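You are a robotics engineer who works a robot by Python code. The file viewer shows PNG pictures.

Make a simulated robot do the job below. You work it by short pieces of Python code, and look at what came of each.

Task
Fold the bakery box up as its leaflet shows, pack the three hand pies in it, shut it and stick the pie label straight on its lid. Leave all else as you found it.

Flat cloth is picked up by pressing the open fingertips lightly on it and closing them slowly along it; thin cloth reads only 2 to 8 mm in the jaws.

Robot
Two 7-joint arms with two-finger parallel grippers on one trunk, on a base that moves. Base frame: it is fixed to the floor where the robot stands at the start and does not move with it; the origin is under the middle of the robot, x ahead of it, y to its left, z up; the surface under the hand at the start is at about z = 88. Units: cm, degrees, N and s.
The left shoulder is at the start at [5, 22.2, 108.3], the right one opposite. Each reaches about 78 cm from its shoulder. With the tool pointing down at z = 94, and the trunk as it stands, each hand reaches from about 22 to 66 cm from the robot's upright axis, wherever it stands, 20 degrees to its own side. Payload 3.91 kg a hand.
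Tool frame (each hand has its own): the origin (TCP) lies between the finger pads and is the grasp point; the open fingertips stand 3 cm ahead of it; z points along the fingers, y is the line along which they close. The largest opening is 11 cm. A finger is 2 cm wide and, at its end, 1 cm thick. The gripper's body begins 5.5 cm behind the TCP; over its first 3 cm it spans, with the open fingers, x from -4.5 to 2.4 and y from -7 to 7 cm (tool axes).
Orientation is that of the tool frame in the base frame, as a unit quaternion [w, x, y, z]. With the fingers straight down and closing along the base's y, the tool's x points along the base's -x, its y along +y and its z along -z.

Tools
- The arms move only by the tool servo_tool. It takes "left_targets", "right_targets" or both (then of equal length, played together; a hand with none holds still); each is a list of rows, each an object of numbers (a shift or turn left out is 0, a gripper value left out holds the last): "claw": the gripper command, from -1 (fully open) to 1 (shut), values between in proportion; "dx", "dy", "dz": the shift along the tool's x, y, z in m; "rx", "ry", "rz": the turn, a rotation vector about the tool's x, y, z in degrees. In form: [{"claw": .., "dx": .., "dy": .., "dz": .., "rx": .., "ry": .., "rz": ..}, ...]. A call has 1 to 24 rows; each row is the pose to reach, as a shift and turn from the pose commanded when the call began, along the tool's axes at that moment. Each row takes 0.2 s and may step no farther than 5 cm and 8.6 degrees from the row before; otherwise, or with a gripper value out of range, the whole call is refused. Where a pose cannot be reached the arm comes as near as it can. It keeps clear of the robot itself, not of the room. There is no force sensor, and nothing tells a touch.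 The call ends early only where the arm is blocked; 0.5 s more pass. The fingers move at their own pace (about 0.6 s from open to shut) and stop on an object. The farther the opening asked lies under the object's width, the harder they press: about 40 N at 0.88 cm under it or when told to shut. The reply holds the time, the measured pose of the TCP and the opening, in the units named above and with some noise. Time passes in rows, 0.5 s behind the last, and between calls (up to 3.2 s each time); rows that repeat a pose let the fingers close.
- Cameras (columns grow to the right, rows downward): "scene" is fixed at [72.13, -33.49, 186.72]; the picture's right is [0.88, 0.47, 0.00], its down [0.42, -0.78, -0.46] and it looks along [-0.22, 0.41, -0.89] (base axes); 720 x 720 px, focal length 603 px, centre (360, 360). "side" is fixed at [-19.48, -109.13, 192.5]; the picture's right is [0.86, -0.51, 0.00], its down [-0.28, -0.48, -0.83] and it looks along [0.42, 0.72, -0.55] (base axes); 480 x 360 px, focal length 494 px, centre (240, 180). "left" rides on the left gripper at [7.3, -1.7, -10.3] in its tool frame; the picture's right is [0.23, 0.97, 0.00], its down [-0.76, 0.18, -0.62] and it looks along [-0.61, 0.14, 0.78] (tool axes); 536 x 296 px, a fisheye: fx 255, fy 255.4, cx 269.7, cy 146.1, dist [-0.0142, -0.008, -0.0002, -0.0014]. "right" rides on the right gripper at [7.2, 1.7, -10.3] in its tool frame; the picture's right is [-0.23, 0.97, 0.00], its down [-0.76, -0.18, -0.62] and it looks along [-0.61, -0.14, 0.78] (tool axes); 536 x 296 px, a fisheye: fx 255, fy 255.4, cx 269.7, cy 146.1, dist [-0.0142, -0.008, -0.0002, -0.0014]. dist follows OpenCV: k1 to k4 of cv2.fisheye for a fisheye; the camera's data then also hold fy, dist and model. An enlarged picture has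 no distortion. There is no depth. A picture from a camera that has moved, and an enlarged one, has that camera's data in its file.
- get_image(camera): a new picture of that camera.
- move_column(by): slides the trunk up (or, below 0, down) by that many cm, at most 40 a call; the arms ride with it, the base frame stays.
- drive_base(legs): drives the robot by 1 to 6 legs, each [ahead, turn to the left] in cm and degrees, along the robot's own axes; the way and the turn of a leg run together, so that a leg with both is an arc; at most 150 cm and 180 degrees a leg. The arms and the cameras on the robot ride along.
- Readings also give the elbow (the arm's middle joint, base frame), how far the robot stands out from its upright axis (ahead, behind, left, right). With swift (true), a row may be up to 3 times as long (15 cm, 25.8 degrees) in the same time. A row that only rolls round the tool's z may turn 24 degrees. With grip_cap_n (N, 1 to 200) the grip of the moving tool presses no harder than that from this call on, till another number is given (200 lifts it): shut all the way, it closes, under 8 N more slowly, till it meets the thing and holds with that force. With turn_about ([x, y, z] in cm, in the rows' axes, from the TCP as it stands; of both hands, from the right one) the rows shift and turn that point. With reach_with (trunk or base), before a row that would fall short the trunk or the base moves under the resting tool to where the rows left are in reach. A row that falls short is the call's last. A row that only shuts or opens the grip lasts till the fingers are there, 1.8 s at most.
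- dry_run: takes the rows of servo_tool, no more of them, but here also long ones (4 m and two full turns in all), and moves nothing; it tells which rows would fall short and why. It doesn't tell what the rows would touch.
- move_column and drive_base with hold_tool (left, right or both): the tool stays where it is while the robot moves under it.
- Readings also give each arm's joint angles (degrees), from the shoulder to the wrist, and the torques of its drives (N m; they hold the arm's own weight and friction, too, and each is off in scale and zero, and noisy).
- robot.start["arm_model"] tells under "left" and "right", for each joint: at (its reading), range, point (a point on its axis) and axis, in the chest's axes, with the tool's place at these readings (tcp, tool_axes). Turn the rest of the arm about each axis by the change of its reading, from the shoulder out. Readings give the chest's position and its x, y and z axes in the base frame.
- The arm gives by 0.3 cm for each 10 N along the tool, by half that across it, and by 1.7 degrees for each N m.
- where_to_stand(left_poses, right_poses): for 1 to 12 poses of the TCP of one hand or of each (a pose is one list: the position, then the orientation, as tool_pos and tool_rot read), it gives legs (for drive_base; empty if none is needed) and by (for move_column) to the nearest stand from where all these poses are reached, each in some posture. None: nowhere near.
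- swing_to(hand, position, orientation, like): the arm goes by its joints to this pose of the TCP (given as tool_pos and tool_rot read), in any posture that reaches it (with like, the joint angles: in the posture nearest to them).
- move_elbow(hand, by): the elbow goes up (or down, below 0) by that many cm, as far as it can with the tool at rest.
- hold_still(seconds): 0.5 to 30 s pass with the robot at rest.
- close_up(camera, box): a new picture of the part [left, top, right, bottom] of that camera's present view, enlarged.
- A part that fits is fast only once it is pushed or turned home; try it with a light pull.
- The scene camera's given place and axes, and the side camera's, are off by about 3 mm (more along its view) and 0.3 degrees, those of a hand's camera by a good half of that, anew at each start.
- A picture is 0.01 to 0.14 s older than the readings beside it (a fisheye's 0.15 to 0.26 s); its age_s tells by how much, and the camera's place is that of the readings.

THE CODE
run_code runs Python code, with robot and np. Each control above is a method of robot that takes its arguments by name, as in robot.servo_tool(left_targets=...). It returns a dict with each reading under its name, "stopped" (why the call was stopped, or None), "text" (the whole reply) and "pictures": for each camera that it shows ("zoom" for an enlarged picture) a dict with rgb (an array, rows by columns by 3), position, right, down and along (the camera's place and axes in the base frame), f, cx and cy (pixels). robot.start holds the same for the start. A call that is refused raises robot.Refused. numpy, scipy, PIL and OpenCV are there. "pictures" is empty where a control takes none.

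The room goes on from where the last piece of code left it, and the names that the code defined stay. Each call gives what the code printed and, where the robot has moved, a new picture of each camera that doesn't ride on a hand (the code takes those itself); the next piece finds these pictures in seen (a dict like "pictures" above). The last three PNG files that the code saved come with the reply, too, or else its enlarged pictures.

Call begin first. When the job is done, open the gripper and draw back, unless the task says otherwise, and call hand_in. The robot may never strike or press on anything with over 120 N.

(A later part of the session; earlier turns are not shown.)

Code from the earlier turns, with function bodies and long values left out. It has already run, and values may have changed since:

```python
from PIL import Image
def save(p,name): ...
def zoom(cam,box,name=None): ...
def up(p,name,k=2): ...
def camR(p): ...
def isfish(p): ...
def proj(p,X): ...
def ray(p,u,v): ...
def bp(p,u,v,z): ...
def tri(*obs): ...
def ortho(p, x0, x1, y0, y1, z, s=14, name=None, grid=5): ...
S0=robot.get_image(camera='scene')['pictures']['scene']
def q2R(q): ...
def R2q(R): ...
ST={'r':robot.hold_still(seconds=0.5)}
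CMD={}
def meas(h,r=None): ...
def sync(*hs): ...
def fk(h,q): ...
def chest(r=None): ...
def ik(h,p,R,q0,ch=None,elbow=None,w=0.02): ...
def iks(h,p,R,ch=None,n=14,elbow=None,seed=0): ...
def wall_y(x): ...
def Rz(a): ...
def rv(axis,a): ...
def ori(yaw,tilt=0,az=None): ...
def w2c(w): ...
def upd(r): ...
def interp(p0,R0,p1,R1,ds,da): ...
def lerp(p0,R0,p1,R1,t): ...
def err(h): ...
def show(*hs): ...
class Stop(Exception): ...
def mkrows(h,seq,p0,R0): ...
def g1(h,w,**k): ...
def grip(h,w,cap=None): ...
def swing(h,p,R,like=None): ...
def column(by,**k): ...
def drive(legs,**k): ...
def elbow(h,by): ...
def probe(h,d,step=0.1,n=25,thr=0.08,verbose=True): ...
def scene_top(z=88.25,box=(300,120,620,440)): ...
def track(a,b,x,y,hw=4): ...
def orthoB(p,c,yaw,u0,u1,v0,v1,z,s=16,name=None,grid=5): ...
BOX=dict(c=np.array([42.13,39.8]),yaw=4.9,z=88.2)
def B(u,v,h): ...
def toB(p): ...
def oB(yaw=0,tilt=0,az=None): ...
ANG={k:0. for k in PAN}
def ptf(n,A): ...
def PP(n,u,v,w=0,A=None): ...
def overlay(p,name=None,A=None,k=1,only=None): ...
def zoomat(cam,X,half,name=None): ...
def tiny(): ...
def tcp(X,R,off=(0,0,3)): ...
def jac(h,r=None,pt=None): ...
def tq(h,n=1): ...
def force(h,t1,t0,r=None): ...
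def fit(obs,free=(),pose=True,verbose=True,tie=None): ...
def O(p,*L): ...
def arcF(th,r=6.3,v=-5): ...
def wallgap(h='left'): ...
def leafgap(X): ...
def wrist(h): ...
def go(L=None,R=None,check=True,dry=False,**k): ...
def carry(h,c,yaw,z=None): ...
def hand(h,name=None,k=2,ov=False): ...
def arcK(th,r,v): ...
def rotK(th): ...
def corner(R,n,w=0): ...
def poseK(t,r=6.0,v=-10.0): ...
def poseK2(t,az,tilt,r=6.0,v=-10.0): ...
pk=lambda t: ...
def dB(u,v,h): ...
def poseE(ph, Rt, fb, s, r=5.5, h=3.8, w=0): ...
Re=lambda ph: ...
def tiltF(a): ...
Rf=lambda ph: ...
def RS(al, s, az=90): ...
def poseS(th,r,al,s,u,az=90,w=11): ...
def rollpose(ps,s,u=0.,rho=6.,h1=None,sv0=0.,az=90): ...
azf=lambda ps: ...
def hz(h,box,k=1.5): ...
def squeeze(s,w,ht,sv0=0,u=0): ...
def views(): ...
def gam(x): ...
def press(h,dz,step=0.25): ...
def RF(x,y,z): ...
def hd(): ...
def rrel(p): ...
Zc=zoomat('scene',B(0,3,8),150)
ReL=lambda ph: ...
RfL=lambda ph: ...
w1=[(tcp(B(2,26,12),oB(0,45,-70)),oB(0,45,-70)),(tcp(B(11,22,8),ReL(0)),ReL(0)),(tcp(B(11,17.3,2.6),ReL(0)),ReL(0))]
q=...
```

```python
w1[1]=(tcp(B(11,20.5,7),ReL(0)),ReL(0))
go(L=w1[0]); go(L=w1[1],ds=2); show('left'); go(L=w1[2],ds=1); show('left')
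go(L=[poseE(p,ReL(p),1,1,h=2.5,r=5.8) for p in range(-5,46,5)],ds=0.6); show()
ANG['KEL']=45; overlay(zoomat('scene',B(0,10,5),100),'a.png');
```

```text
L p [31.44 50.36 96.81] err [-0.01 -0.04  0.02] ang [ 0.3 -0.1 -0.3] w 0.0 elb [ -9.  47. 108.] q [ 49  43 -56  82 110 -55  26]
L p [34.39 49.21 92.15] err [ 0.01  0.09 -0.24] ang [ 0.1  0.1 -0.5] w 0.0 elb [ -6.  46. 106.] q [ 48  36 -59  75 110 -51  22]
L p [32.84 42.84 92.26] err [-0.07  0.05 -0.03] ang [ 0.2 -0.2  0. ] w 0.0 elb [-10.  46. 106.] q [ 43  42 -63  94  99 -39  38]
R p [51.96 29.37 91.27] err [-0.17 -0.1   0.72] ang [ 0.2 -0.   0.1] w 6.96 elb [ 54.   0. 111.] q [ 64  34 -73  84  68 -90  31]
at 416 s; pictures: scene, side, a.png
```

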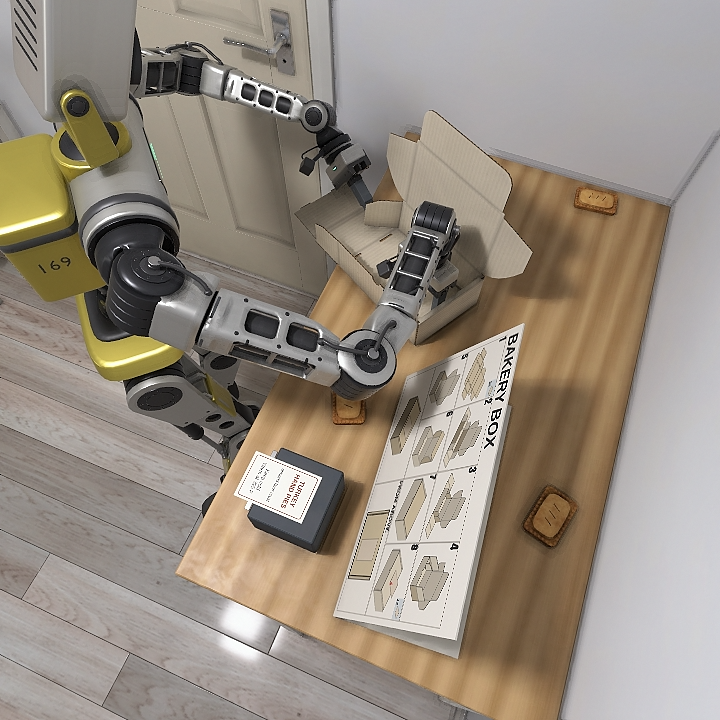

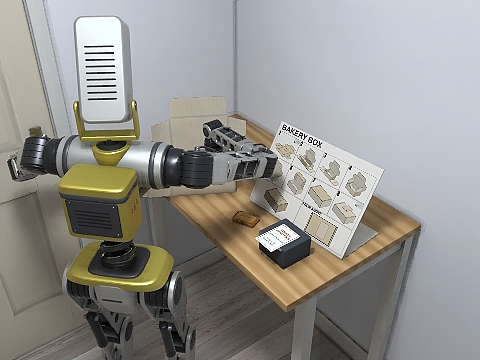

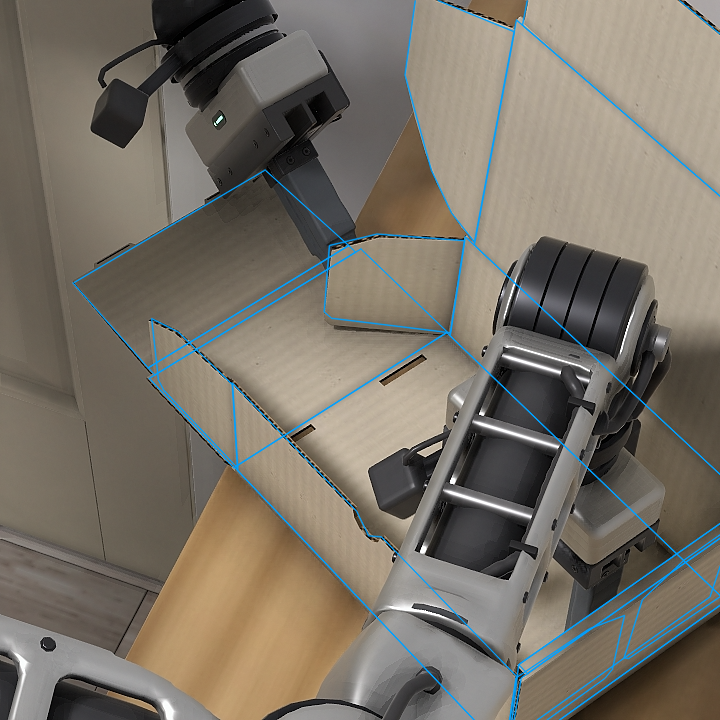

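```python
go(L=[poseE(p,ReL(p),1,1,h=2.5,r=5.8) for p in list(range(50,126,5))+[128]],ds=0.6); show('left'); upd(robot.hold_still(seconds=2))
go(L=[poseE(p,ReL(p),1,1,h=2.5,r=5.8) for p in (115,100,85,70)],ds=1)
go(L=(CMD['left'][0]+dB(0,6,4),None))
Rm=oB(0,38,-90)
go(L=[(tcp(B(1,21,11.5),Rm),Rm),(tcp(B(-11.5,18.5,11),RfL(0)),RfL(0)),(tcp(B(-11,17.3,1.6),RfL(0)),RfL(0))],ds=2); show('left')
go(L=[poseE(p,RfL(p),-1,1,h=1.6,r=5.8) for p in range(-5,41,5)],ds=0.6); show()
ANG.update(KEL=90,FEL=40); overlay(zoomat('scene',B(0,10,5),100),'a.png');
```

```text
L p [38.61 37.03 92.24] err [-0.17 -0.01 -0.05] ang [ 0.3  0.1 -0.2] w 0.0 elb [ -5.  45. 104.] q [ 46  32 -70  96  75 -32  65]
Traceback (most recent call last):
  File "code69", line 6, in <module>
    go(L=[(tcp(B(1,21,11.5),Rm),Rm),(tcp(B(-11.5,18.5,11),RfL(0)),RfL(0)),(tcp(B(-11,17.3,1.6),RfL(0)),RfL(0))],ds=2); show('left')
    ~~^^^^^^^^^^^^^^^^^^^^^^^^^^^^^^^^^^^^^^^^^^^^^^^^^^^^^^^^^^^^^^^^^^^^^^^^^^^^^^^^^^^^^^^^^^^^^^^^^^^^^^^^^^^^^^^
  File "code27", line 10, in go
    if 'every row is in reach' not in t: raise Stop(t)
                                         ^^^^^^^^^^^^^
Stop: left hand would fall short: row 12 (row 12: joint 4 at its end (1 is at the shoulder); short by 1.7 cm and 3.0 degrees; another posture of the arm reaches the last pose; with reach_with the robot looks for a place from which the rows are in reach)
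at 426 s; pictures: scene, side
```

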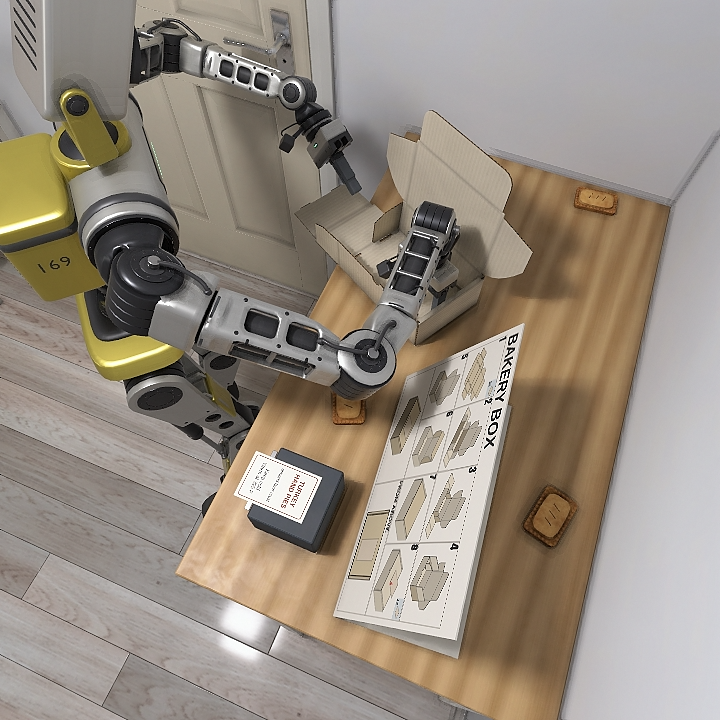

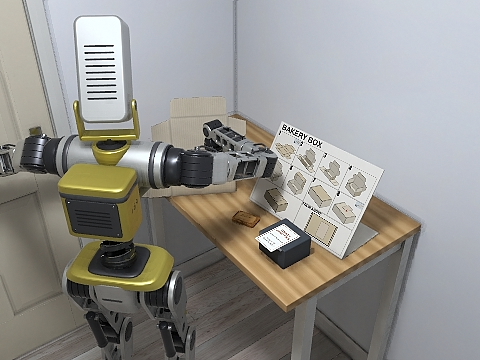

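```python
Rm=oB(0,36,-85)
go(L=[(tcp(B(1,22,4),Rm),Rm),(tcp(B(-11,21.8,2.5),Rm),Rm),(tcp(B(-11,17.3,1.6),RfL(0)),RfL(0))],ds=2,da=4); show('left')
go(L=[poseE(p,RfL(p),-1,1,h=1.6,r=5.8) for p in range(-5,41,5)],ds=0.6); show()
ANG.update(KEL=90,FEL=40); overlay(zoomat('scene',B(0,10,5),100),'a.png');
```

```text
L p [25.89 27.06 91.92] err [-0.2  -0.05 -0.24] ang [ 0.3 -0.1 -0. ] w 0.0 elb [ -6.  41. 100.] q [ 36  29 -81 134   7 -88 126]
L p [28.8  32.63 92.12] err [-0.3   0.07 -0.04] ang [ 0.1 -0.1  0.1] w 0.0 elb [ -8.  44. 104.] q [ 42  37 -75 126  27 -69 114]
R p [51.97 29.39 91.27] err [-0.16 -0.08  0.72] ang [ 0.2 -0.1 -0. ] w 6.96 elb [ 54.   0. 111.] q [ 64  33 -73  84  68 -89  31]
at 433 s; pictures: scene, side, a.png
```

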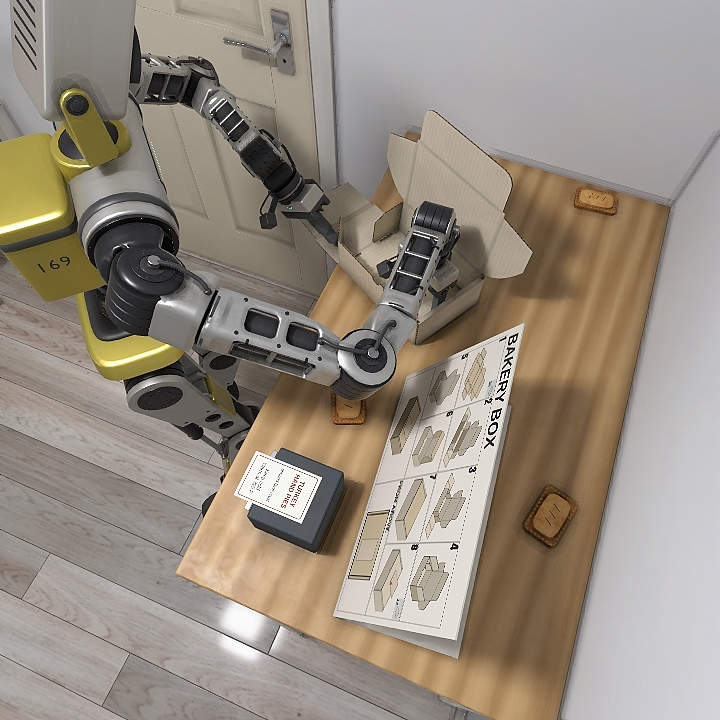

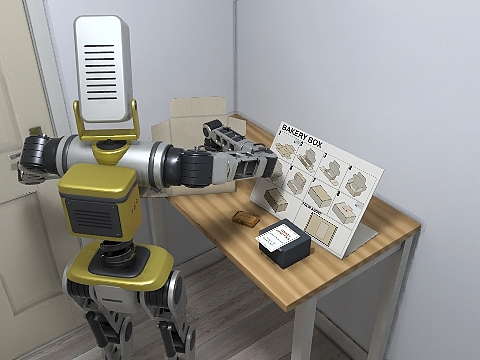

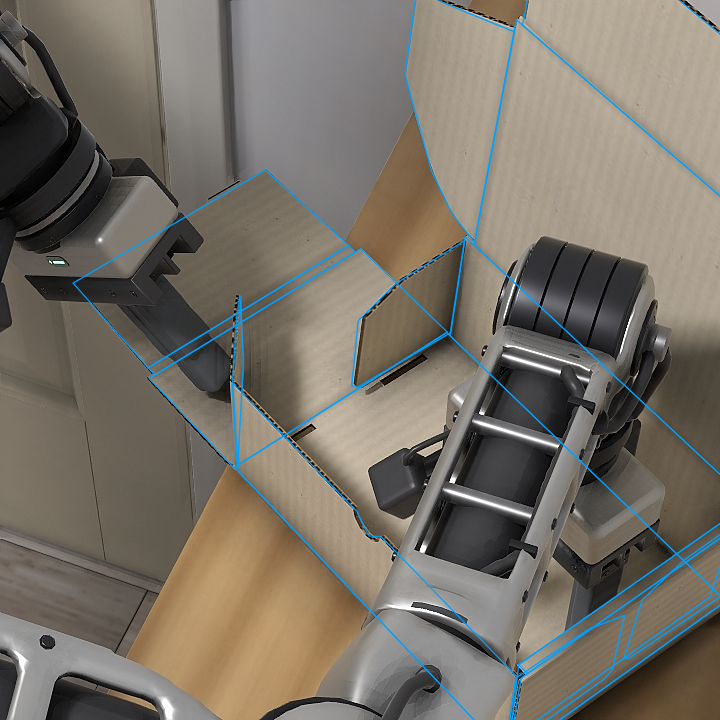

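```python
go(L=[poseE(p,RfL(p),-1,1,h=1.6,r=5.8) for p in list(range(45,126,5))+[128]],ds=0.6); show('left'); upd(robot.hold_still(seconds=2))
go(L=[poseE(p,RfL(p),-1,1,h=1.6,r=5.8) for p in (115,100,85,70)],ds=1)
go(L=(CMD['left'][0]+dB(0,5,2),None))
ANG.update(FEL=90); a=overlay(zoomat('scene',B(0,10,5),100))
LFL=(0,5.5,3); Rs=RS(83,1,99); print(Rs[:,0],Rs[:,1],Rs[:,2])
pa=tcp(B(-6,22.5,3),Rs,LFL); pa2=tcp(B(-10,22,2),Rs,LFL); pb=tcp(B(-10,21.6,-1.5),Rs,LFL); pc=tcp(B(-1,21.4,-1.5),Rs,LFL)
ent=[poseS(t,np.interp(t,[0,45],[9.4,7.2]),np.interp(t,[38,86],[83,90]),1,np.interp(t,[0,40],[-1,0]),99) for t in list(range(0,86,5))+[86]]
go(L=[(pa,Rs,11),(pa2,Rs),(pb,Rs),(pc,Rs)]+ent,dry=True)
go(L=(pa,Rs,11),ds=1.5,da=4); show('left'); print(wrist('left'))
b=overlay(zoomat('scene',B(0,15,5),130)); Image.fromarray(np.hstack([a,b])).save('a.png')
```

```text
L p [37.54 33.3  92.13] err [-0.02  0.   -0.03] ang [ 0.1 -0.1  0.1] w 0.0 elb [ -1.  46. 106.] q [ 54  27 -74 101  62 -56  84]
[-0.54 -0.84 -0.  ] [-0.1   0.07 -0.99] [ 0.84 -0.54 -0.12]
dry: every row is in reach
L p [22.95 35.61 97.13] err [-0.16 -0.08  0.11] ang [ 0.  -0.3  0.1] w 11.0 elb [-20.  42. 106.] q [ 19  57 -50 111 144 -38  -9]
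[ 7.05 45.77 99.36]
at 447 s; pictures: scene, side, a.png
```

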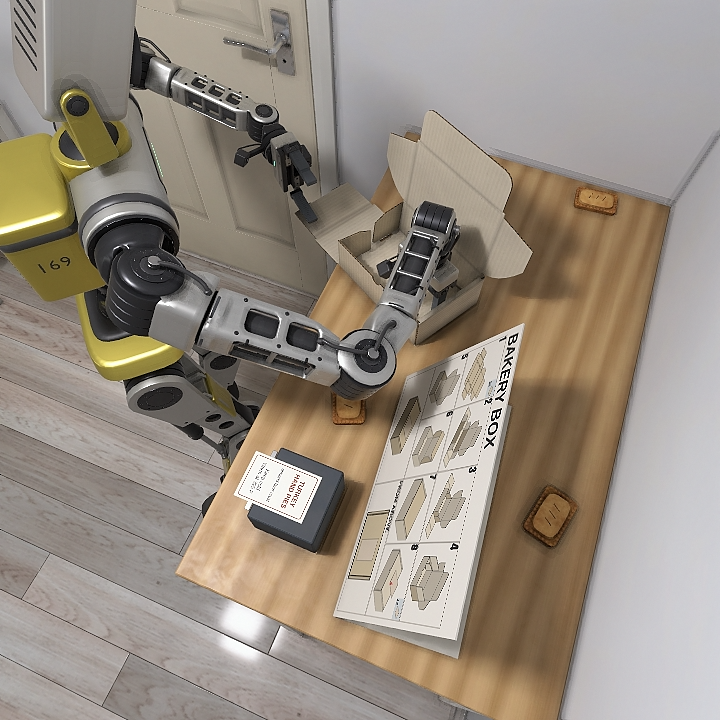

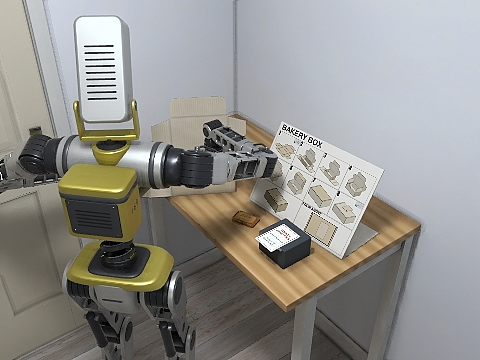

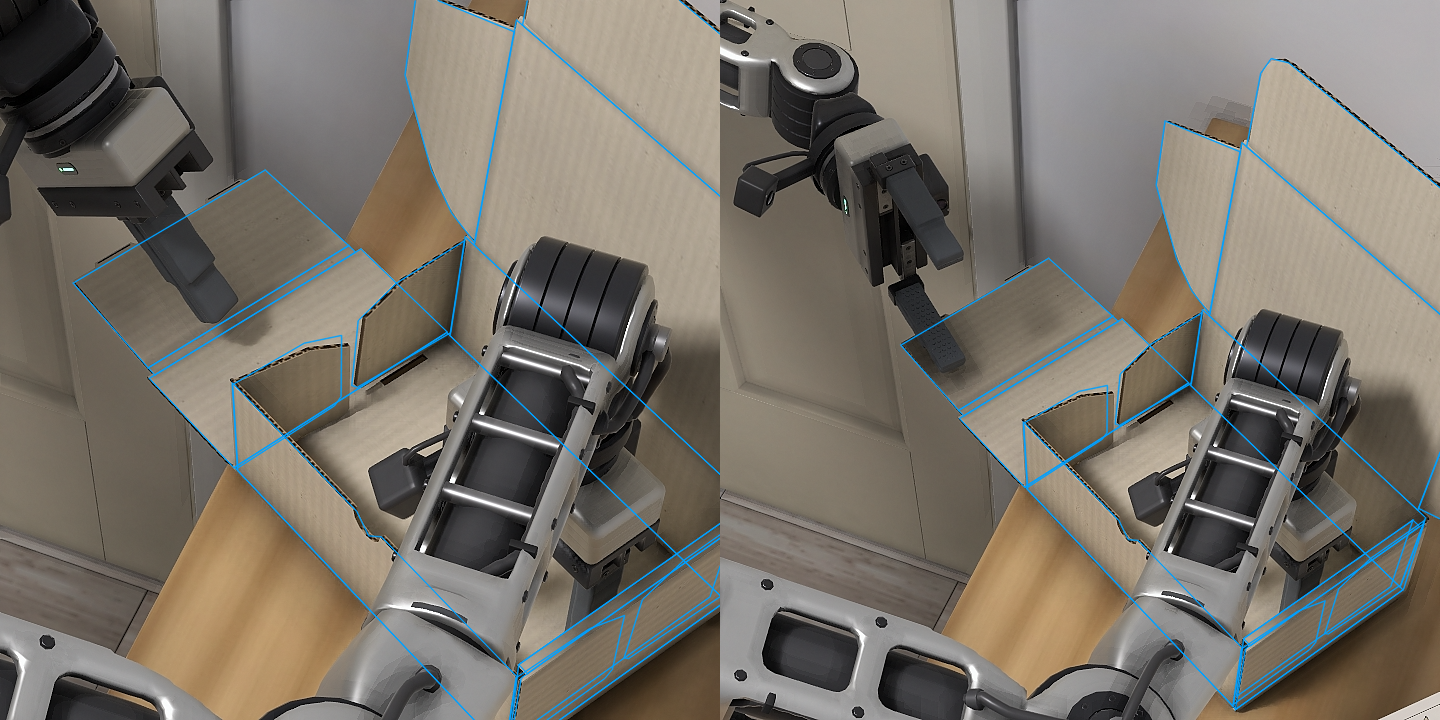

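```python
press('right',0.25)
go(L=[(pa2,Rs),(pb,Rs),(pc,Rs)],ds=1); show('left')
go(L=ent[:10],ds=0.6); show()
go(L=ent[10:],ds=0.6); show()
ANG.update(FEL=94,SL=85); Zb=zoomat('scene',B(0,10,7),100); overlay(Zb,'a.png'); Lp=hand('left','b.png',ov=True);
```

```text
L p [26.03 39.79 92.54] err [-0.09 -0.04  0.02] ang [ 0.  -0.3  0.1] w 11.0 elb [-16.  41. 103.] q [ 23  47 -51  93 142 -47 -13]
L p [30.59 38.85 98.76] err [ 0.02 -0.14 -0.12] ang [ 0.3  0.4 -0.2] w 11.0 elb [-14.  44. 104.] q [ 34  46 -55  98 139 -40   0]
R p [52.29 29.35 91.28] err [ 0.16 -0.12  0.98] ang [ 0.4 -0.2 -0.3] w 6.91 elb [ 54.   0. 111.] q [ 64  34 -73  84  68 -89  31]
L p [ 33.96  37.39 100.65] err [-0.29 -0.1  -0.12] ang [0.3 0.  0.2] w 10.99 elb [-10.  43. 102.] q [ 34  38 -53  96 140 -39  -1]
R p [52.29 29.35 91.28] err [ 0.16 -0.12  0.98] ang [ 0.4 -0.2 -0.3] w 6.91 elb [ 54.   0. 111.] q [ 64  34 -73  84  68 -89  31]
at 459 s; pictures: scene, side, a.png, b.png
```

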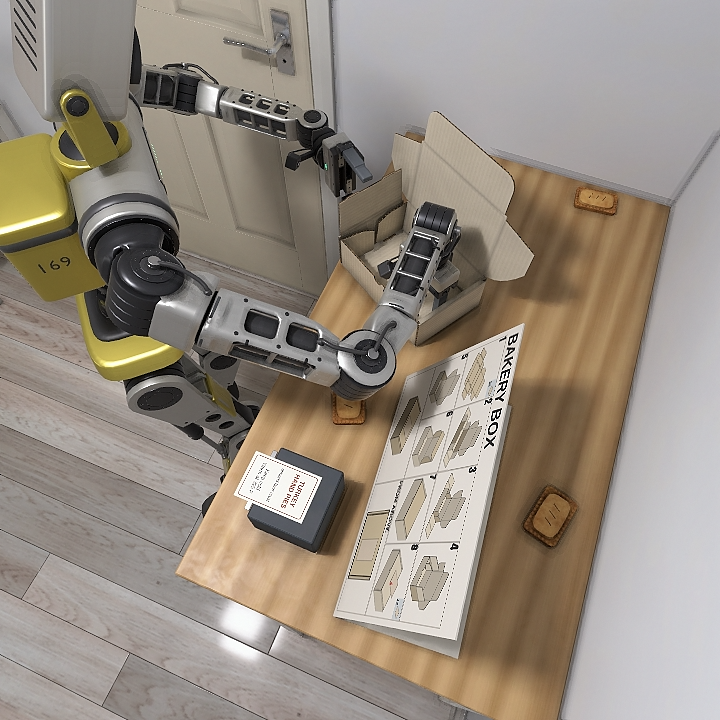

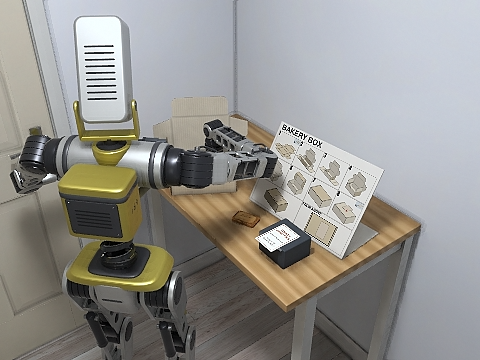

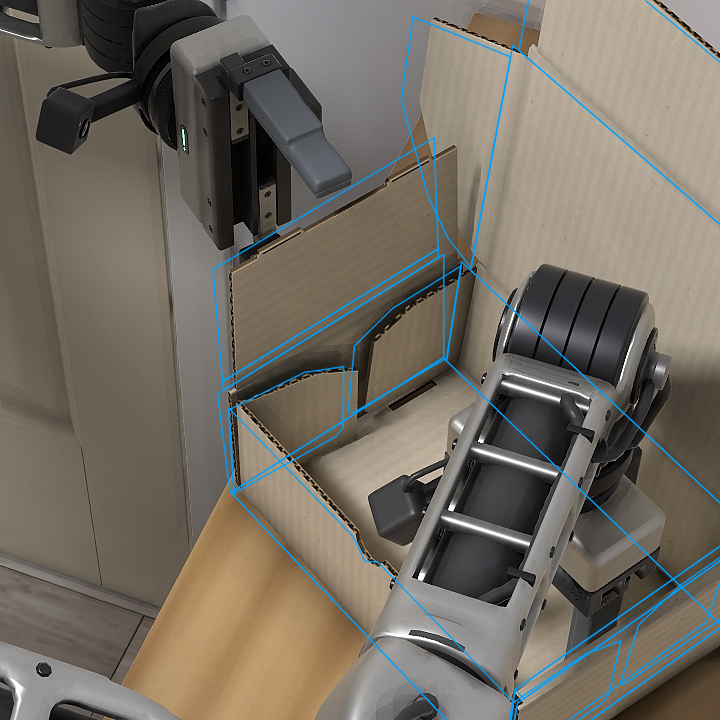

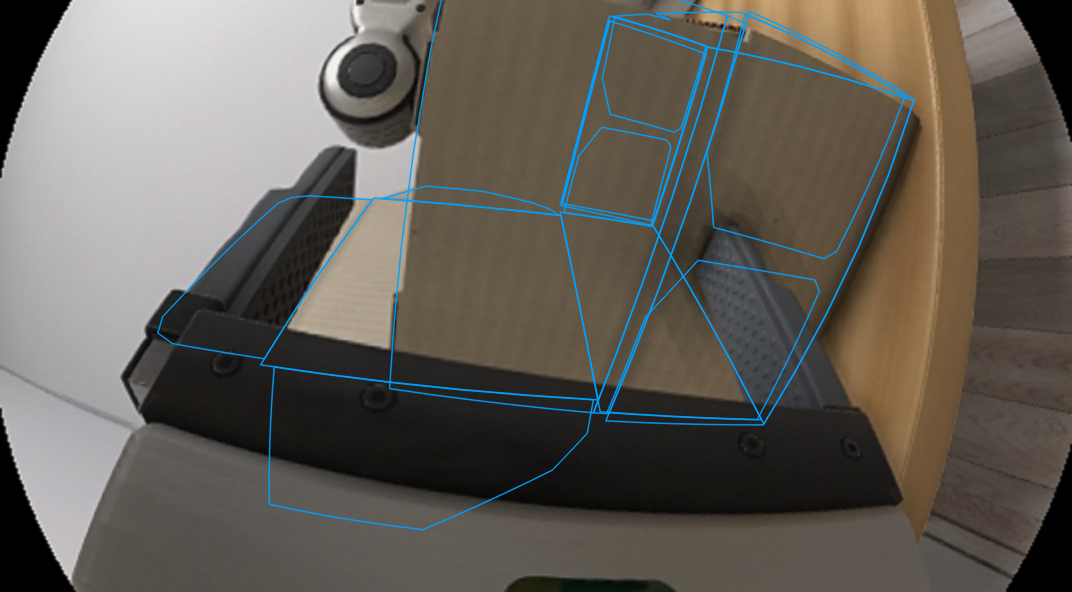

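```python
fit(O(Zb,('IL',7.1,28.05,456,146),('IL',-7.1,28.05,231,273),('base',-7.7,11.7,238,497),('K',15.6,11.4,477,267),('base',4.05,11.15,413,395),('WL',27.4,17.7,433,18),('lid',30.5,10.65,535,47),('F',-15.45,11.4,240,402),('F',-15.45,1,357,531)),['SL','IL','F','K'])
print(proj(Lp,PP('SL',-7.75,19.65))*2,proj(Lp,PP('SL',-7.75,11.7))*2)
p,R=meas('left'); print(toB(p+R@LFL),toB(p+R@[0,-5.5,3]),toB(PP('IL',0,28.4)),toB(meas('right')[0]))
go(L=[poseS(88,7.3,99,1,0,99),poseS(88,7.3,99,1,0,99,w=8)]+[rollpose(p,1,az=azf(p),sv0=-0.2) for p in range(-5,171,5)],dry=True); tiny()
```

```text
c [48.42 30.8 ] yaw 64.4 {'SL': np.float64(87.1), 'IL': np.float64(-0.0), 'F': np.float64(91.3), 'K': np.float64(85.7)} res [1. 2. 7. 2. 3. 2. 2. 1. 5.]
[739.56  24.1 ] [909.26 108.83]
[-0.63 12.93  6.94] [-0.67 12.9  17.94] [ 0.   12.55 16.68] [ 0.36 -4.11  3.08]
dry: every row is in reach
at 459 s; pictures: scene, side, t.png
```

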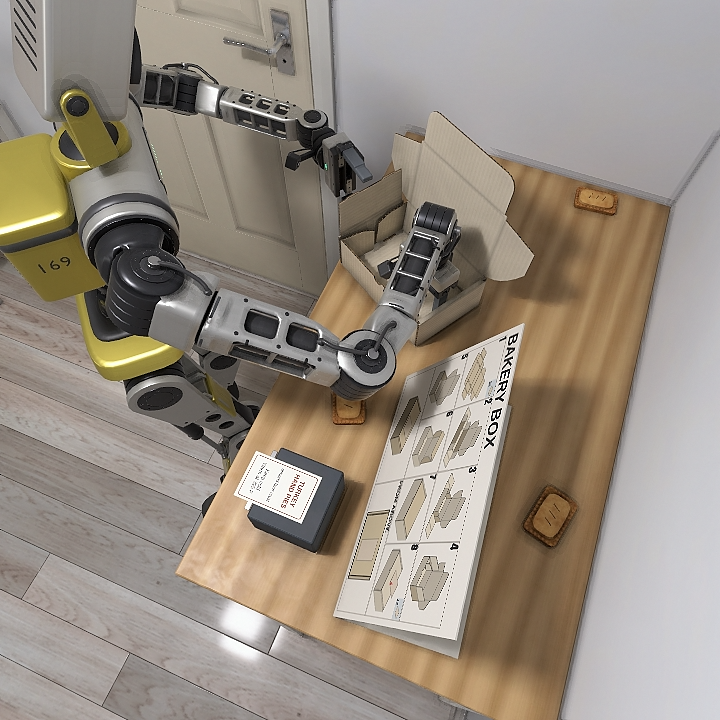

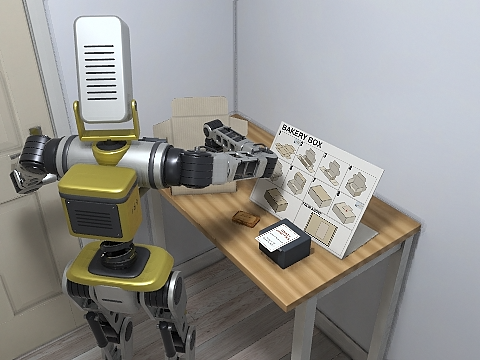

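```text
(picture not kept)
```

```python
BOX['c']=BOX['c']+dB(0,0.45,0)[:2]
go(L=[poseS(88,7.3,99,1,0,99)],ds=0.6,da=2)
go(L=[poseS(88,7.3,99,1,0,99,w=8)],ds=0.3); upd(robot.hold_still(seconds=0.5)); show('left')
go(L=[rollpose(p,1,az=azf(p),sv0=-0.2) for p in range(-5,46,5)],ds=0.5,da=2.5); show()
go(L=[rollpose(p,1,az=azf(p),sv0=-0.2) for p in range(50,91,5)],ds=0.5,da=2.5); show()
ANG.update(SL=89,PL=45,IL=45); a=overlay(zoomat('scene',B(0,10,7),100)); Image.fromarray(a).save('a.png'); hand('left','b.png');
```

```text
L p [34.09 38.28 98.98] err [-0.07  0.03  0.11] ang [ 0.3 -0.1  0.2] w 7.97 elb [-8. 39. 99.] q [ 26  29 -42  85 141 -53 -10]
L p [37.   36.17 99.37] err [-0.15 -0.02  0.  ] ang [ 0.1 -0.3 -0. ] w 8.3 elb [ -5.  49. 112.] q [ 66  38 -82 105  85 -35  70]
R p [52.27 29.36 91.28] err [ 0.14 -0.11  0.98] ang [ 0.4 -0.2 -0.2] w 6.95 elb [ 54.   0. 111.] q [ 64  34 -73  84  68 -89  31]
L p [38.93 35.25 97.71] err [-0.1  -0.04  0.15] ang [-0.1 -0.3 -0.3] w 7.61 elb [  4.  48. 117.] q [ 79  22 -90  94  81 -60  86]
R p [52.26 29.36 91.28] err [ 0.13 -0.11  0.98] ang [ 0.5 -0.2 -0.2] w 6.95 elb [ 54.   0. 111.] q [ 64  34 -73  84  68 -89  31]
at 472 s; pictures: scene, side, a.png, b.png
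```

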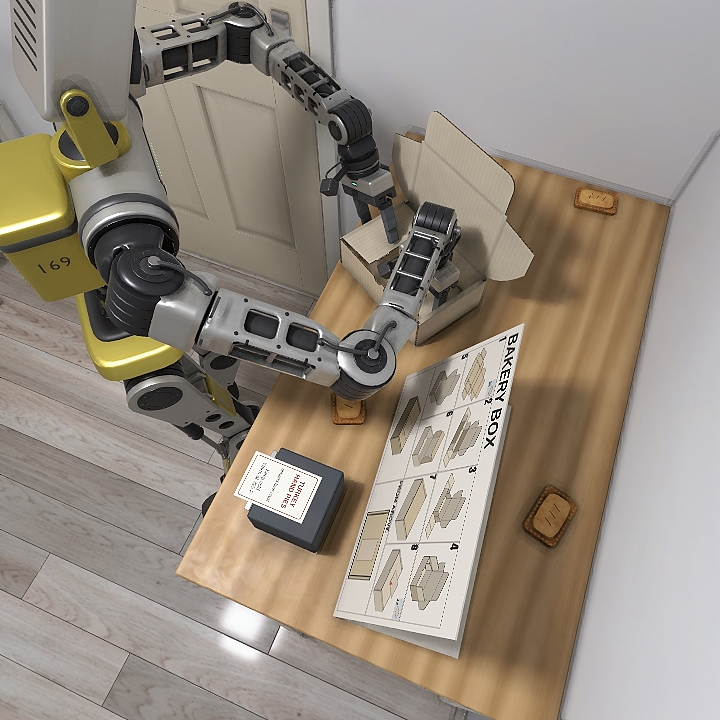

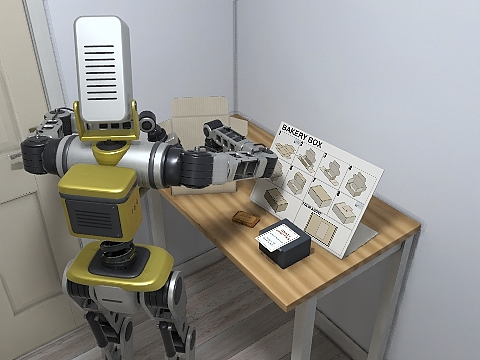

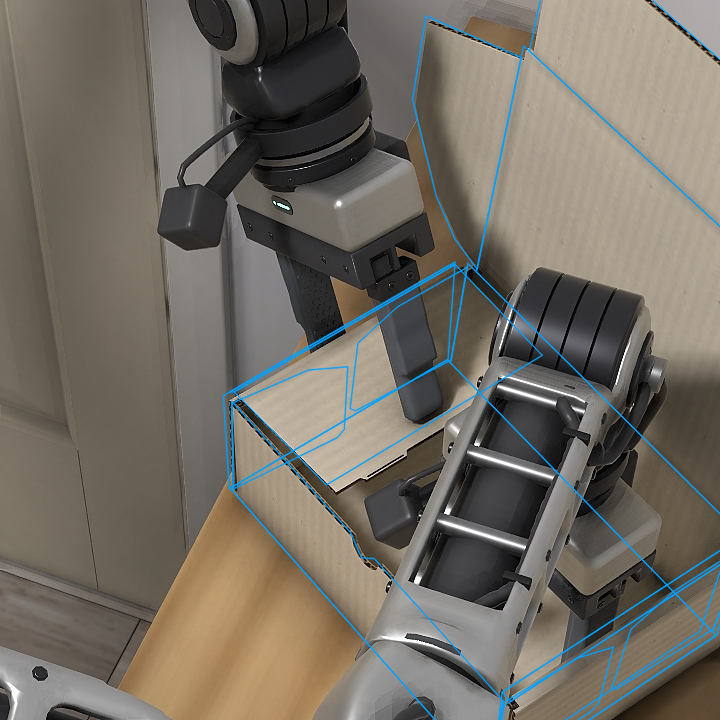

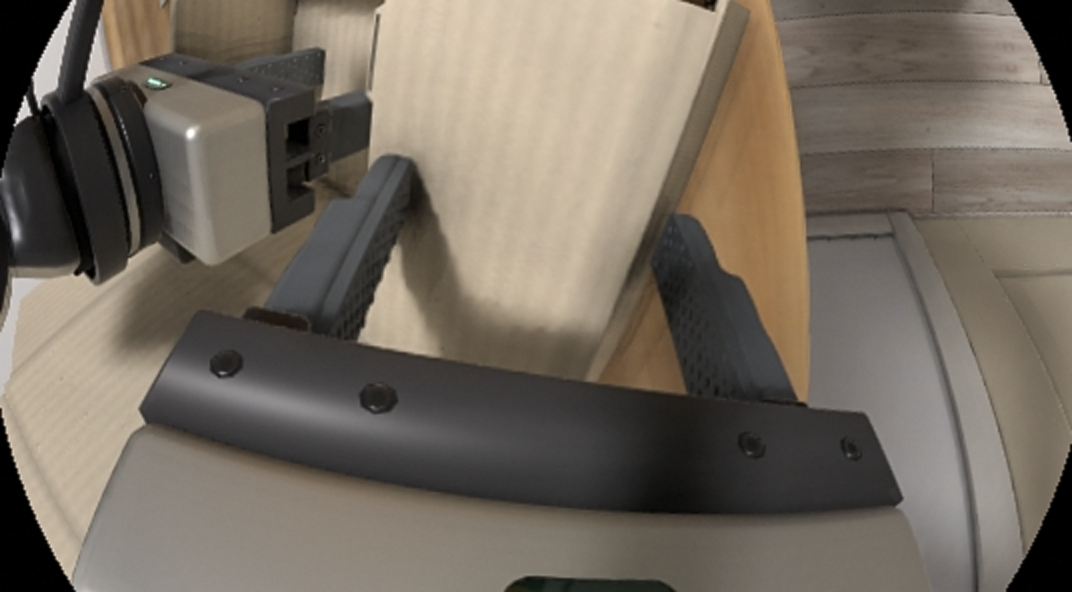

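```python
go(L=[rollpose(p,1,sv0=-0.15) for p in range(95,141,5)],ds=0.4,da=2.5); show()
for w,ht in ((4.4,2.9),(3.7,2.8),(3.0,2.7),(2.2,2.7)):
    go(L=squeeze(1,w,ht,sv0=-0.1),ds=0.15); upd(robot.hold_still(seconds=0.7)); show('left')
p1,a=hz('left',[186,0,406,150],1.0); b=gam(hz('right',[400,0,510,110],1.0)[1]); Image.fromarray(np.hstack([a,b])).save('a.png')
```

```text
L p [39.19 35.25 94.56] err [0.01 0.03 0.11] ang [ 0.1 -0.  -0.1] w 4.83 elb [ 10.  45. 118.] q [ 83   8 -97  79  85 -76  86]
R p [52.26 29.36 91.28] err [ 0.13 -0.11  0.98] ang [ 0.5 -0.2 -0.2] w 6.95 elb [ 54.   0. 111.] q [ 64  34 -73  84  68 -89  31]
L p [39.19 35.02 94.06] err [-0.05 -0.17 -0.04] ang [ 0.2 -0.1 -0. ] w 4.39 elb [ 12.  44. 118.] q [ 83   5 -98  76  85 -80  86]
L p [38.87 35.33 93.99] err [-0.05 -0.01 -0.01] ang [ 0.2 -0.1 -0. ] w 3.71 elb [ 12.  44. 118.] q [ 83   6 -98  76  85 -80  86]
L p [38.63 35.47 93.92] err [ 0.02 -0.03  0.02] ang [ 0.3  0.  -0. ] w 3.04 elb [ 12.  44. 118.] q [ 83   6 -98  76  85 -80  86]
L p [38.33 35.68 93.81] err [ 0.08  0.01 -0.09] ang [-0.2 -0.5  0.1] w 2.44 elb [ 11.  44. 118.] q [ 83   7 -98  78  85 -79  86]
at 481 s; pictures: scene, side, a.png
```

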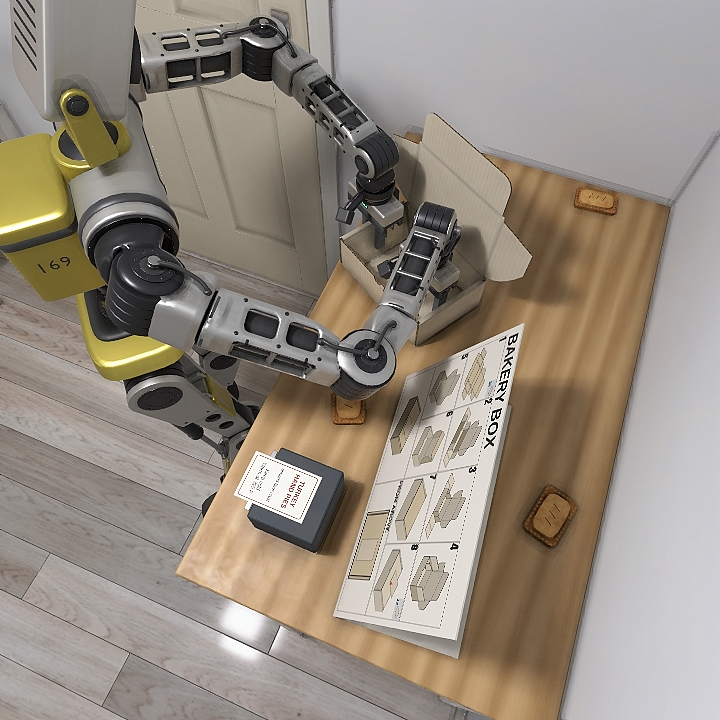

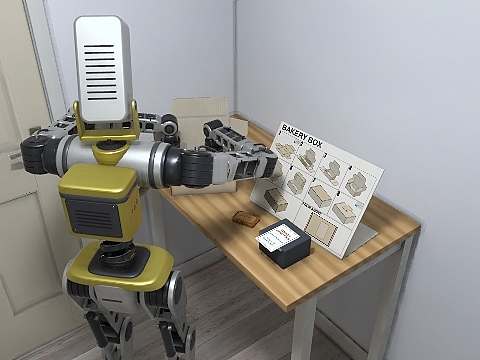

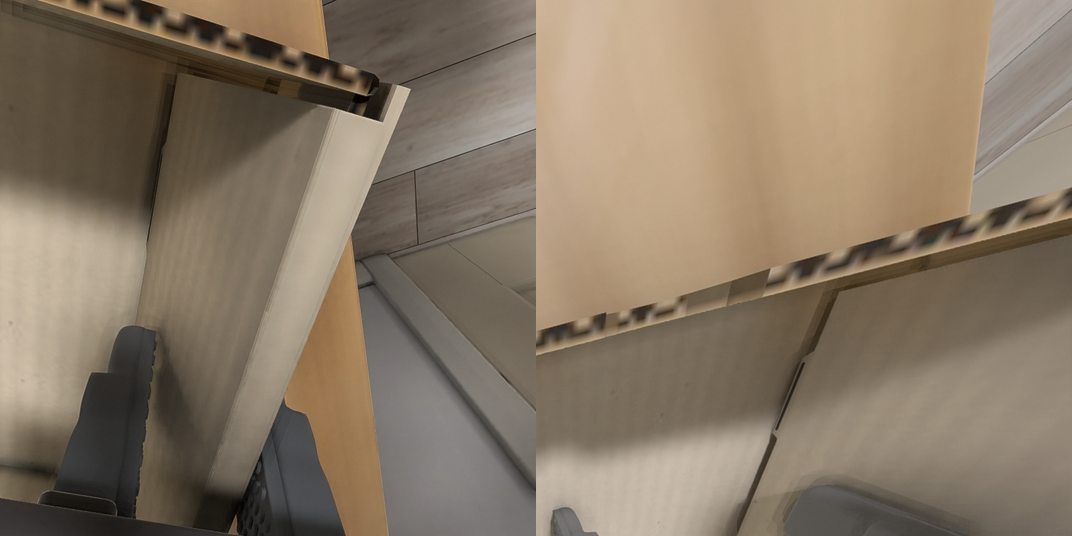

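```python
for w,cap in ((1.6,25),(1.0,28),(0.4,28)):
    p,Rt,_=squeeze(1,max(w,0.9),2.7,sv0=-0.1); go(L=(p,Rt,w),ds=0.15,cap=cap); upd(robot.hold_still(seconds=0.8)); show('left')
p1,a=hz('left',[186,0,406,150],1.0); b=gam(hz('right',[430,40,510,120],1.0)[1]); Image.fromarray(np.hstack([a,b])).save('a.png'); show('right')
```

```text
L p [38.19 35.75 94.04] err [ 0.21 -0.05  0.14] ang [-0.4 -1.1 -0. ] w 2.13 elb [ 11.  45. 118.] q [ 83   8 -98  79  85 -79  86]
L p [37.85 35.71 94.03] err [ 0.14 -0.22  0.13] ang [-0.4 -1.1 -0. ] w 1.94 elb [ 10.  45. 118.] q [ 83   8 -98  80  84 -79  87]
L p [37.8  35.82 94.06] err [ 0.14 -0.13  0.16] ang [-0.4 -0.9 -0.2] w 1.82 elb [ 11.  45. 118.] q [ 83   8 -98  80  84 -79  87]
R p [52.14 29.36 91.34] err [ 0.01 -0.11  1.04] ang [ 0.6 -0.3 -0. ] w 6.96 elb [ 54.   0. 111.] q [ 64  33 -73  84  68 -89  31]
at 486 s; pictures: scene, side, a.png
```

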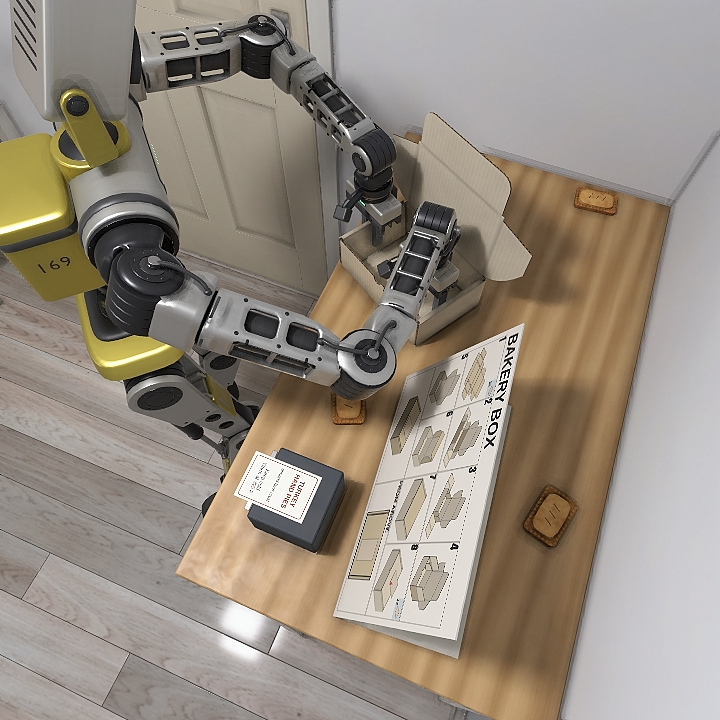

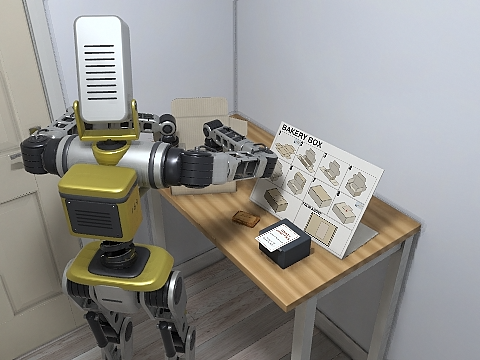

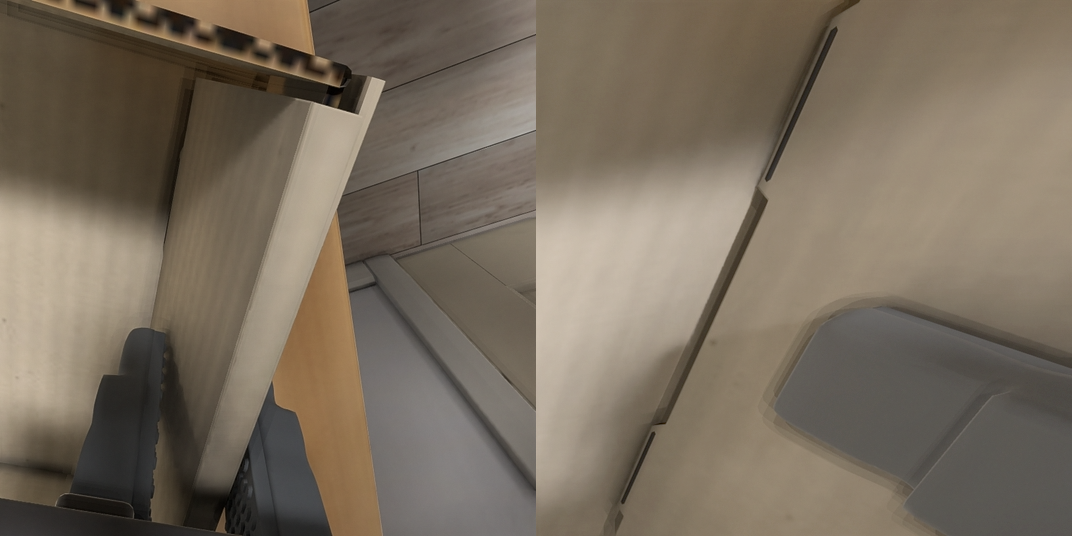

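```python
p,Rt,_=squeeze(1,2.9,2.7,sv0=-0.3); go(L=(p,Rt,2.9),ds=0.2); upd(robot.hold_still(seconds=0.5))
p,Rt,_=squeeze(1,3.2,1.1,sv0=-0.3); go(L=(p,Rt,3.2),ds=0.3); show('left')
for k in range(4):
    w0=2.4 if k==0 else ST['r']['left_gripper_width']
    p,Rt,_=squeeze(1,max(0.9,w0-0.6),1.1,sv0=-0.1); go(L=(p,Rt,0.4),ds=0.15,cap=30); upd(robot.hold_still(seconds=0.8)); show('left')
    w1=ST['r']['left_gripper_width']
    if w1<1.05: break
    p,Rt,_=squeeze(1,w1,1.1,sv0=-0.1); go(L=(p,Rt,w1+0.5),ds=0.15); upd(robot.hold_still(seconds=0.5)); ST['r']['left_gripper_width']=w1
p1,a=hz('left',[186,0,406,150],1.0); b=gam(hz('right',[430,40,510,120],1.0)[1]); Image.fromarray(np.hstack([a,b])).save('a.png'); show('right')
```

```text
L p [38.46 35.45 92.16] err [-0.06 -0.09 -0.14] ang [ 0.   0.2 -0. ] w 2.97 elb [ 12.  44. 117.] q [ 81   6 -99  76  83 -79  86]
L p [37.74 35.91 92.26] err [-0.33  0.16 -0.04] ang [-0.1 -0.5  0.2] w 1.02 elb [ 11.  45. 117.] q [ 81   8 -98  78  83 -78  86]
R p [52.18 29.35 91.34] err [ 0.05 -0.12  1.04] ang [ 0.4 -0.3 -0. ] w 6.95 elb [ 54.   0. 111.] q [ 64  34 -73  84  68 -89  31]
at 492 s; pictures: scene, side, a.png
```

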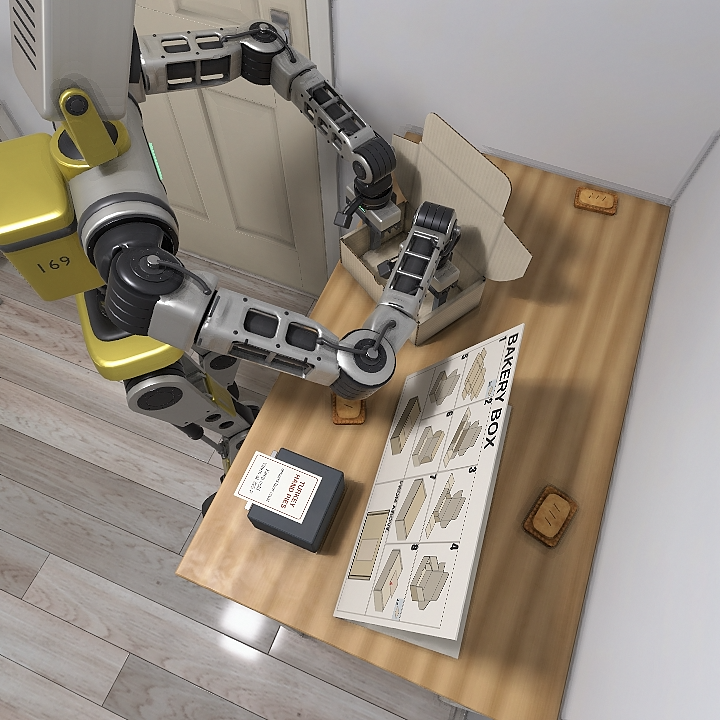

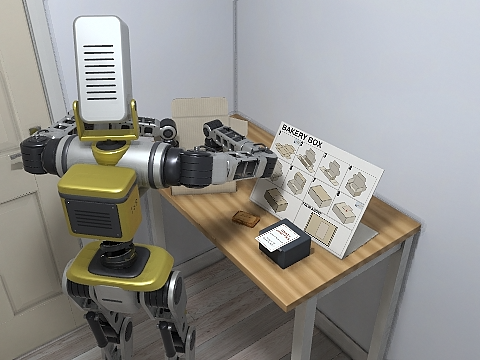

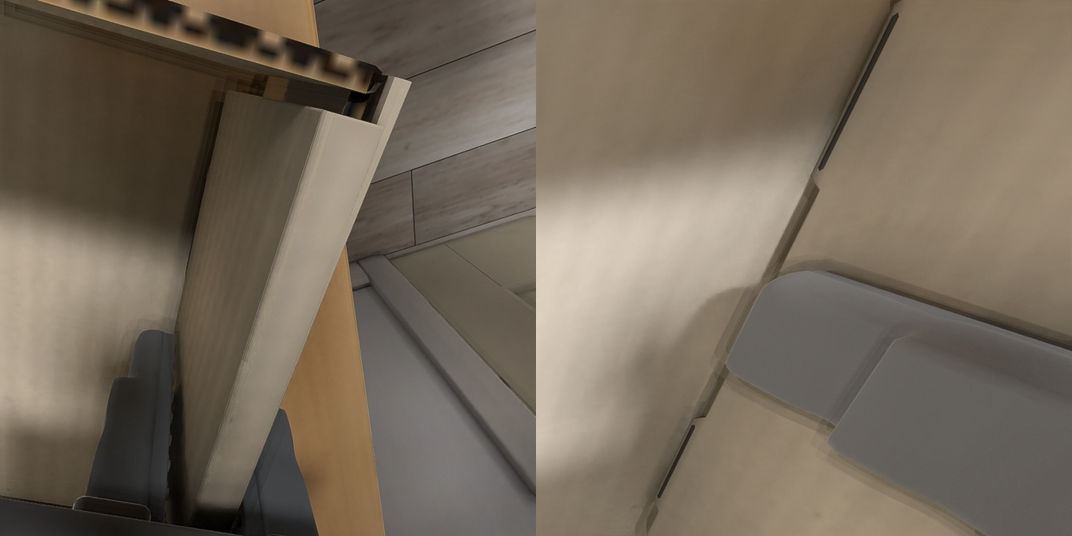

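```python
p,Rt,_=squeeze(1,1.0,1.1,sv0=-0.1); go(L=(p,Rt,1.5),ds=0.15); upd(robot.hold_still(seconds=0.5))
p,Rt,_=squeeze(1,0.8,1.1,sv0=-0.1); go(L=(p,Rt,0.0),ds=0.15,cap=36); upd(robot.hold_still(seconds=1.5)); show('left')
p1,a=hz('left',[186,0,406,150],1.0); b=gam(hz('right',[430,40,510,120],1.0)[1]); Image.fromarray(np.hstack([a,b])).save('a.png'); show('right')
```

```text
L p [37.72 35.86 92.26] err [ 0.1  -0.11 -0.04] ang [0.2 0.1 0.2] w 0.84 elb [ 11.  45. 117.] q [  82    8 -100   78   84  -78   86]
R p [52.18 29.35 91.34] err [ 0.05 -0.12  1.04] ang [ 0.6 -0.3 -0.2] w 6.96 elb [ 54.   0. 111.] q [ 64  33 -73  84  68 -89  31]
at 496 s; pictures: scene, side, a.png
```

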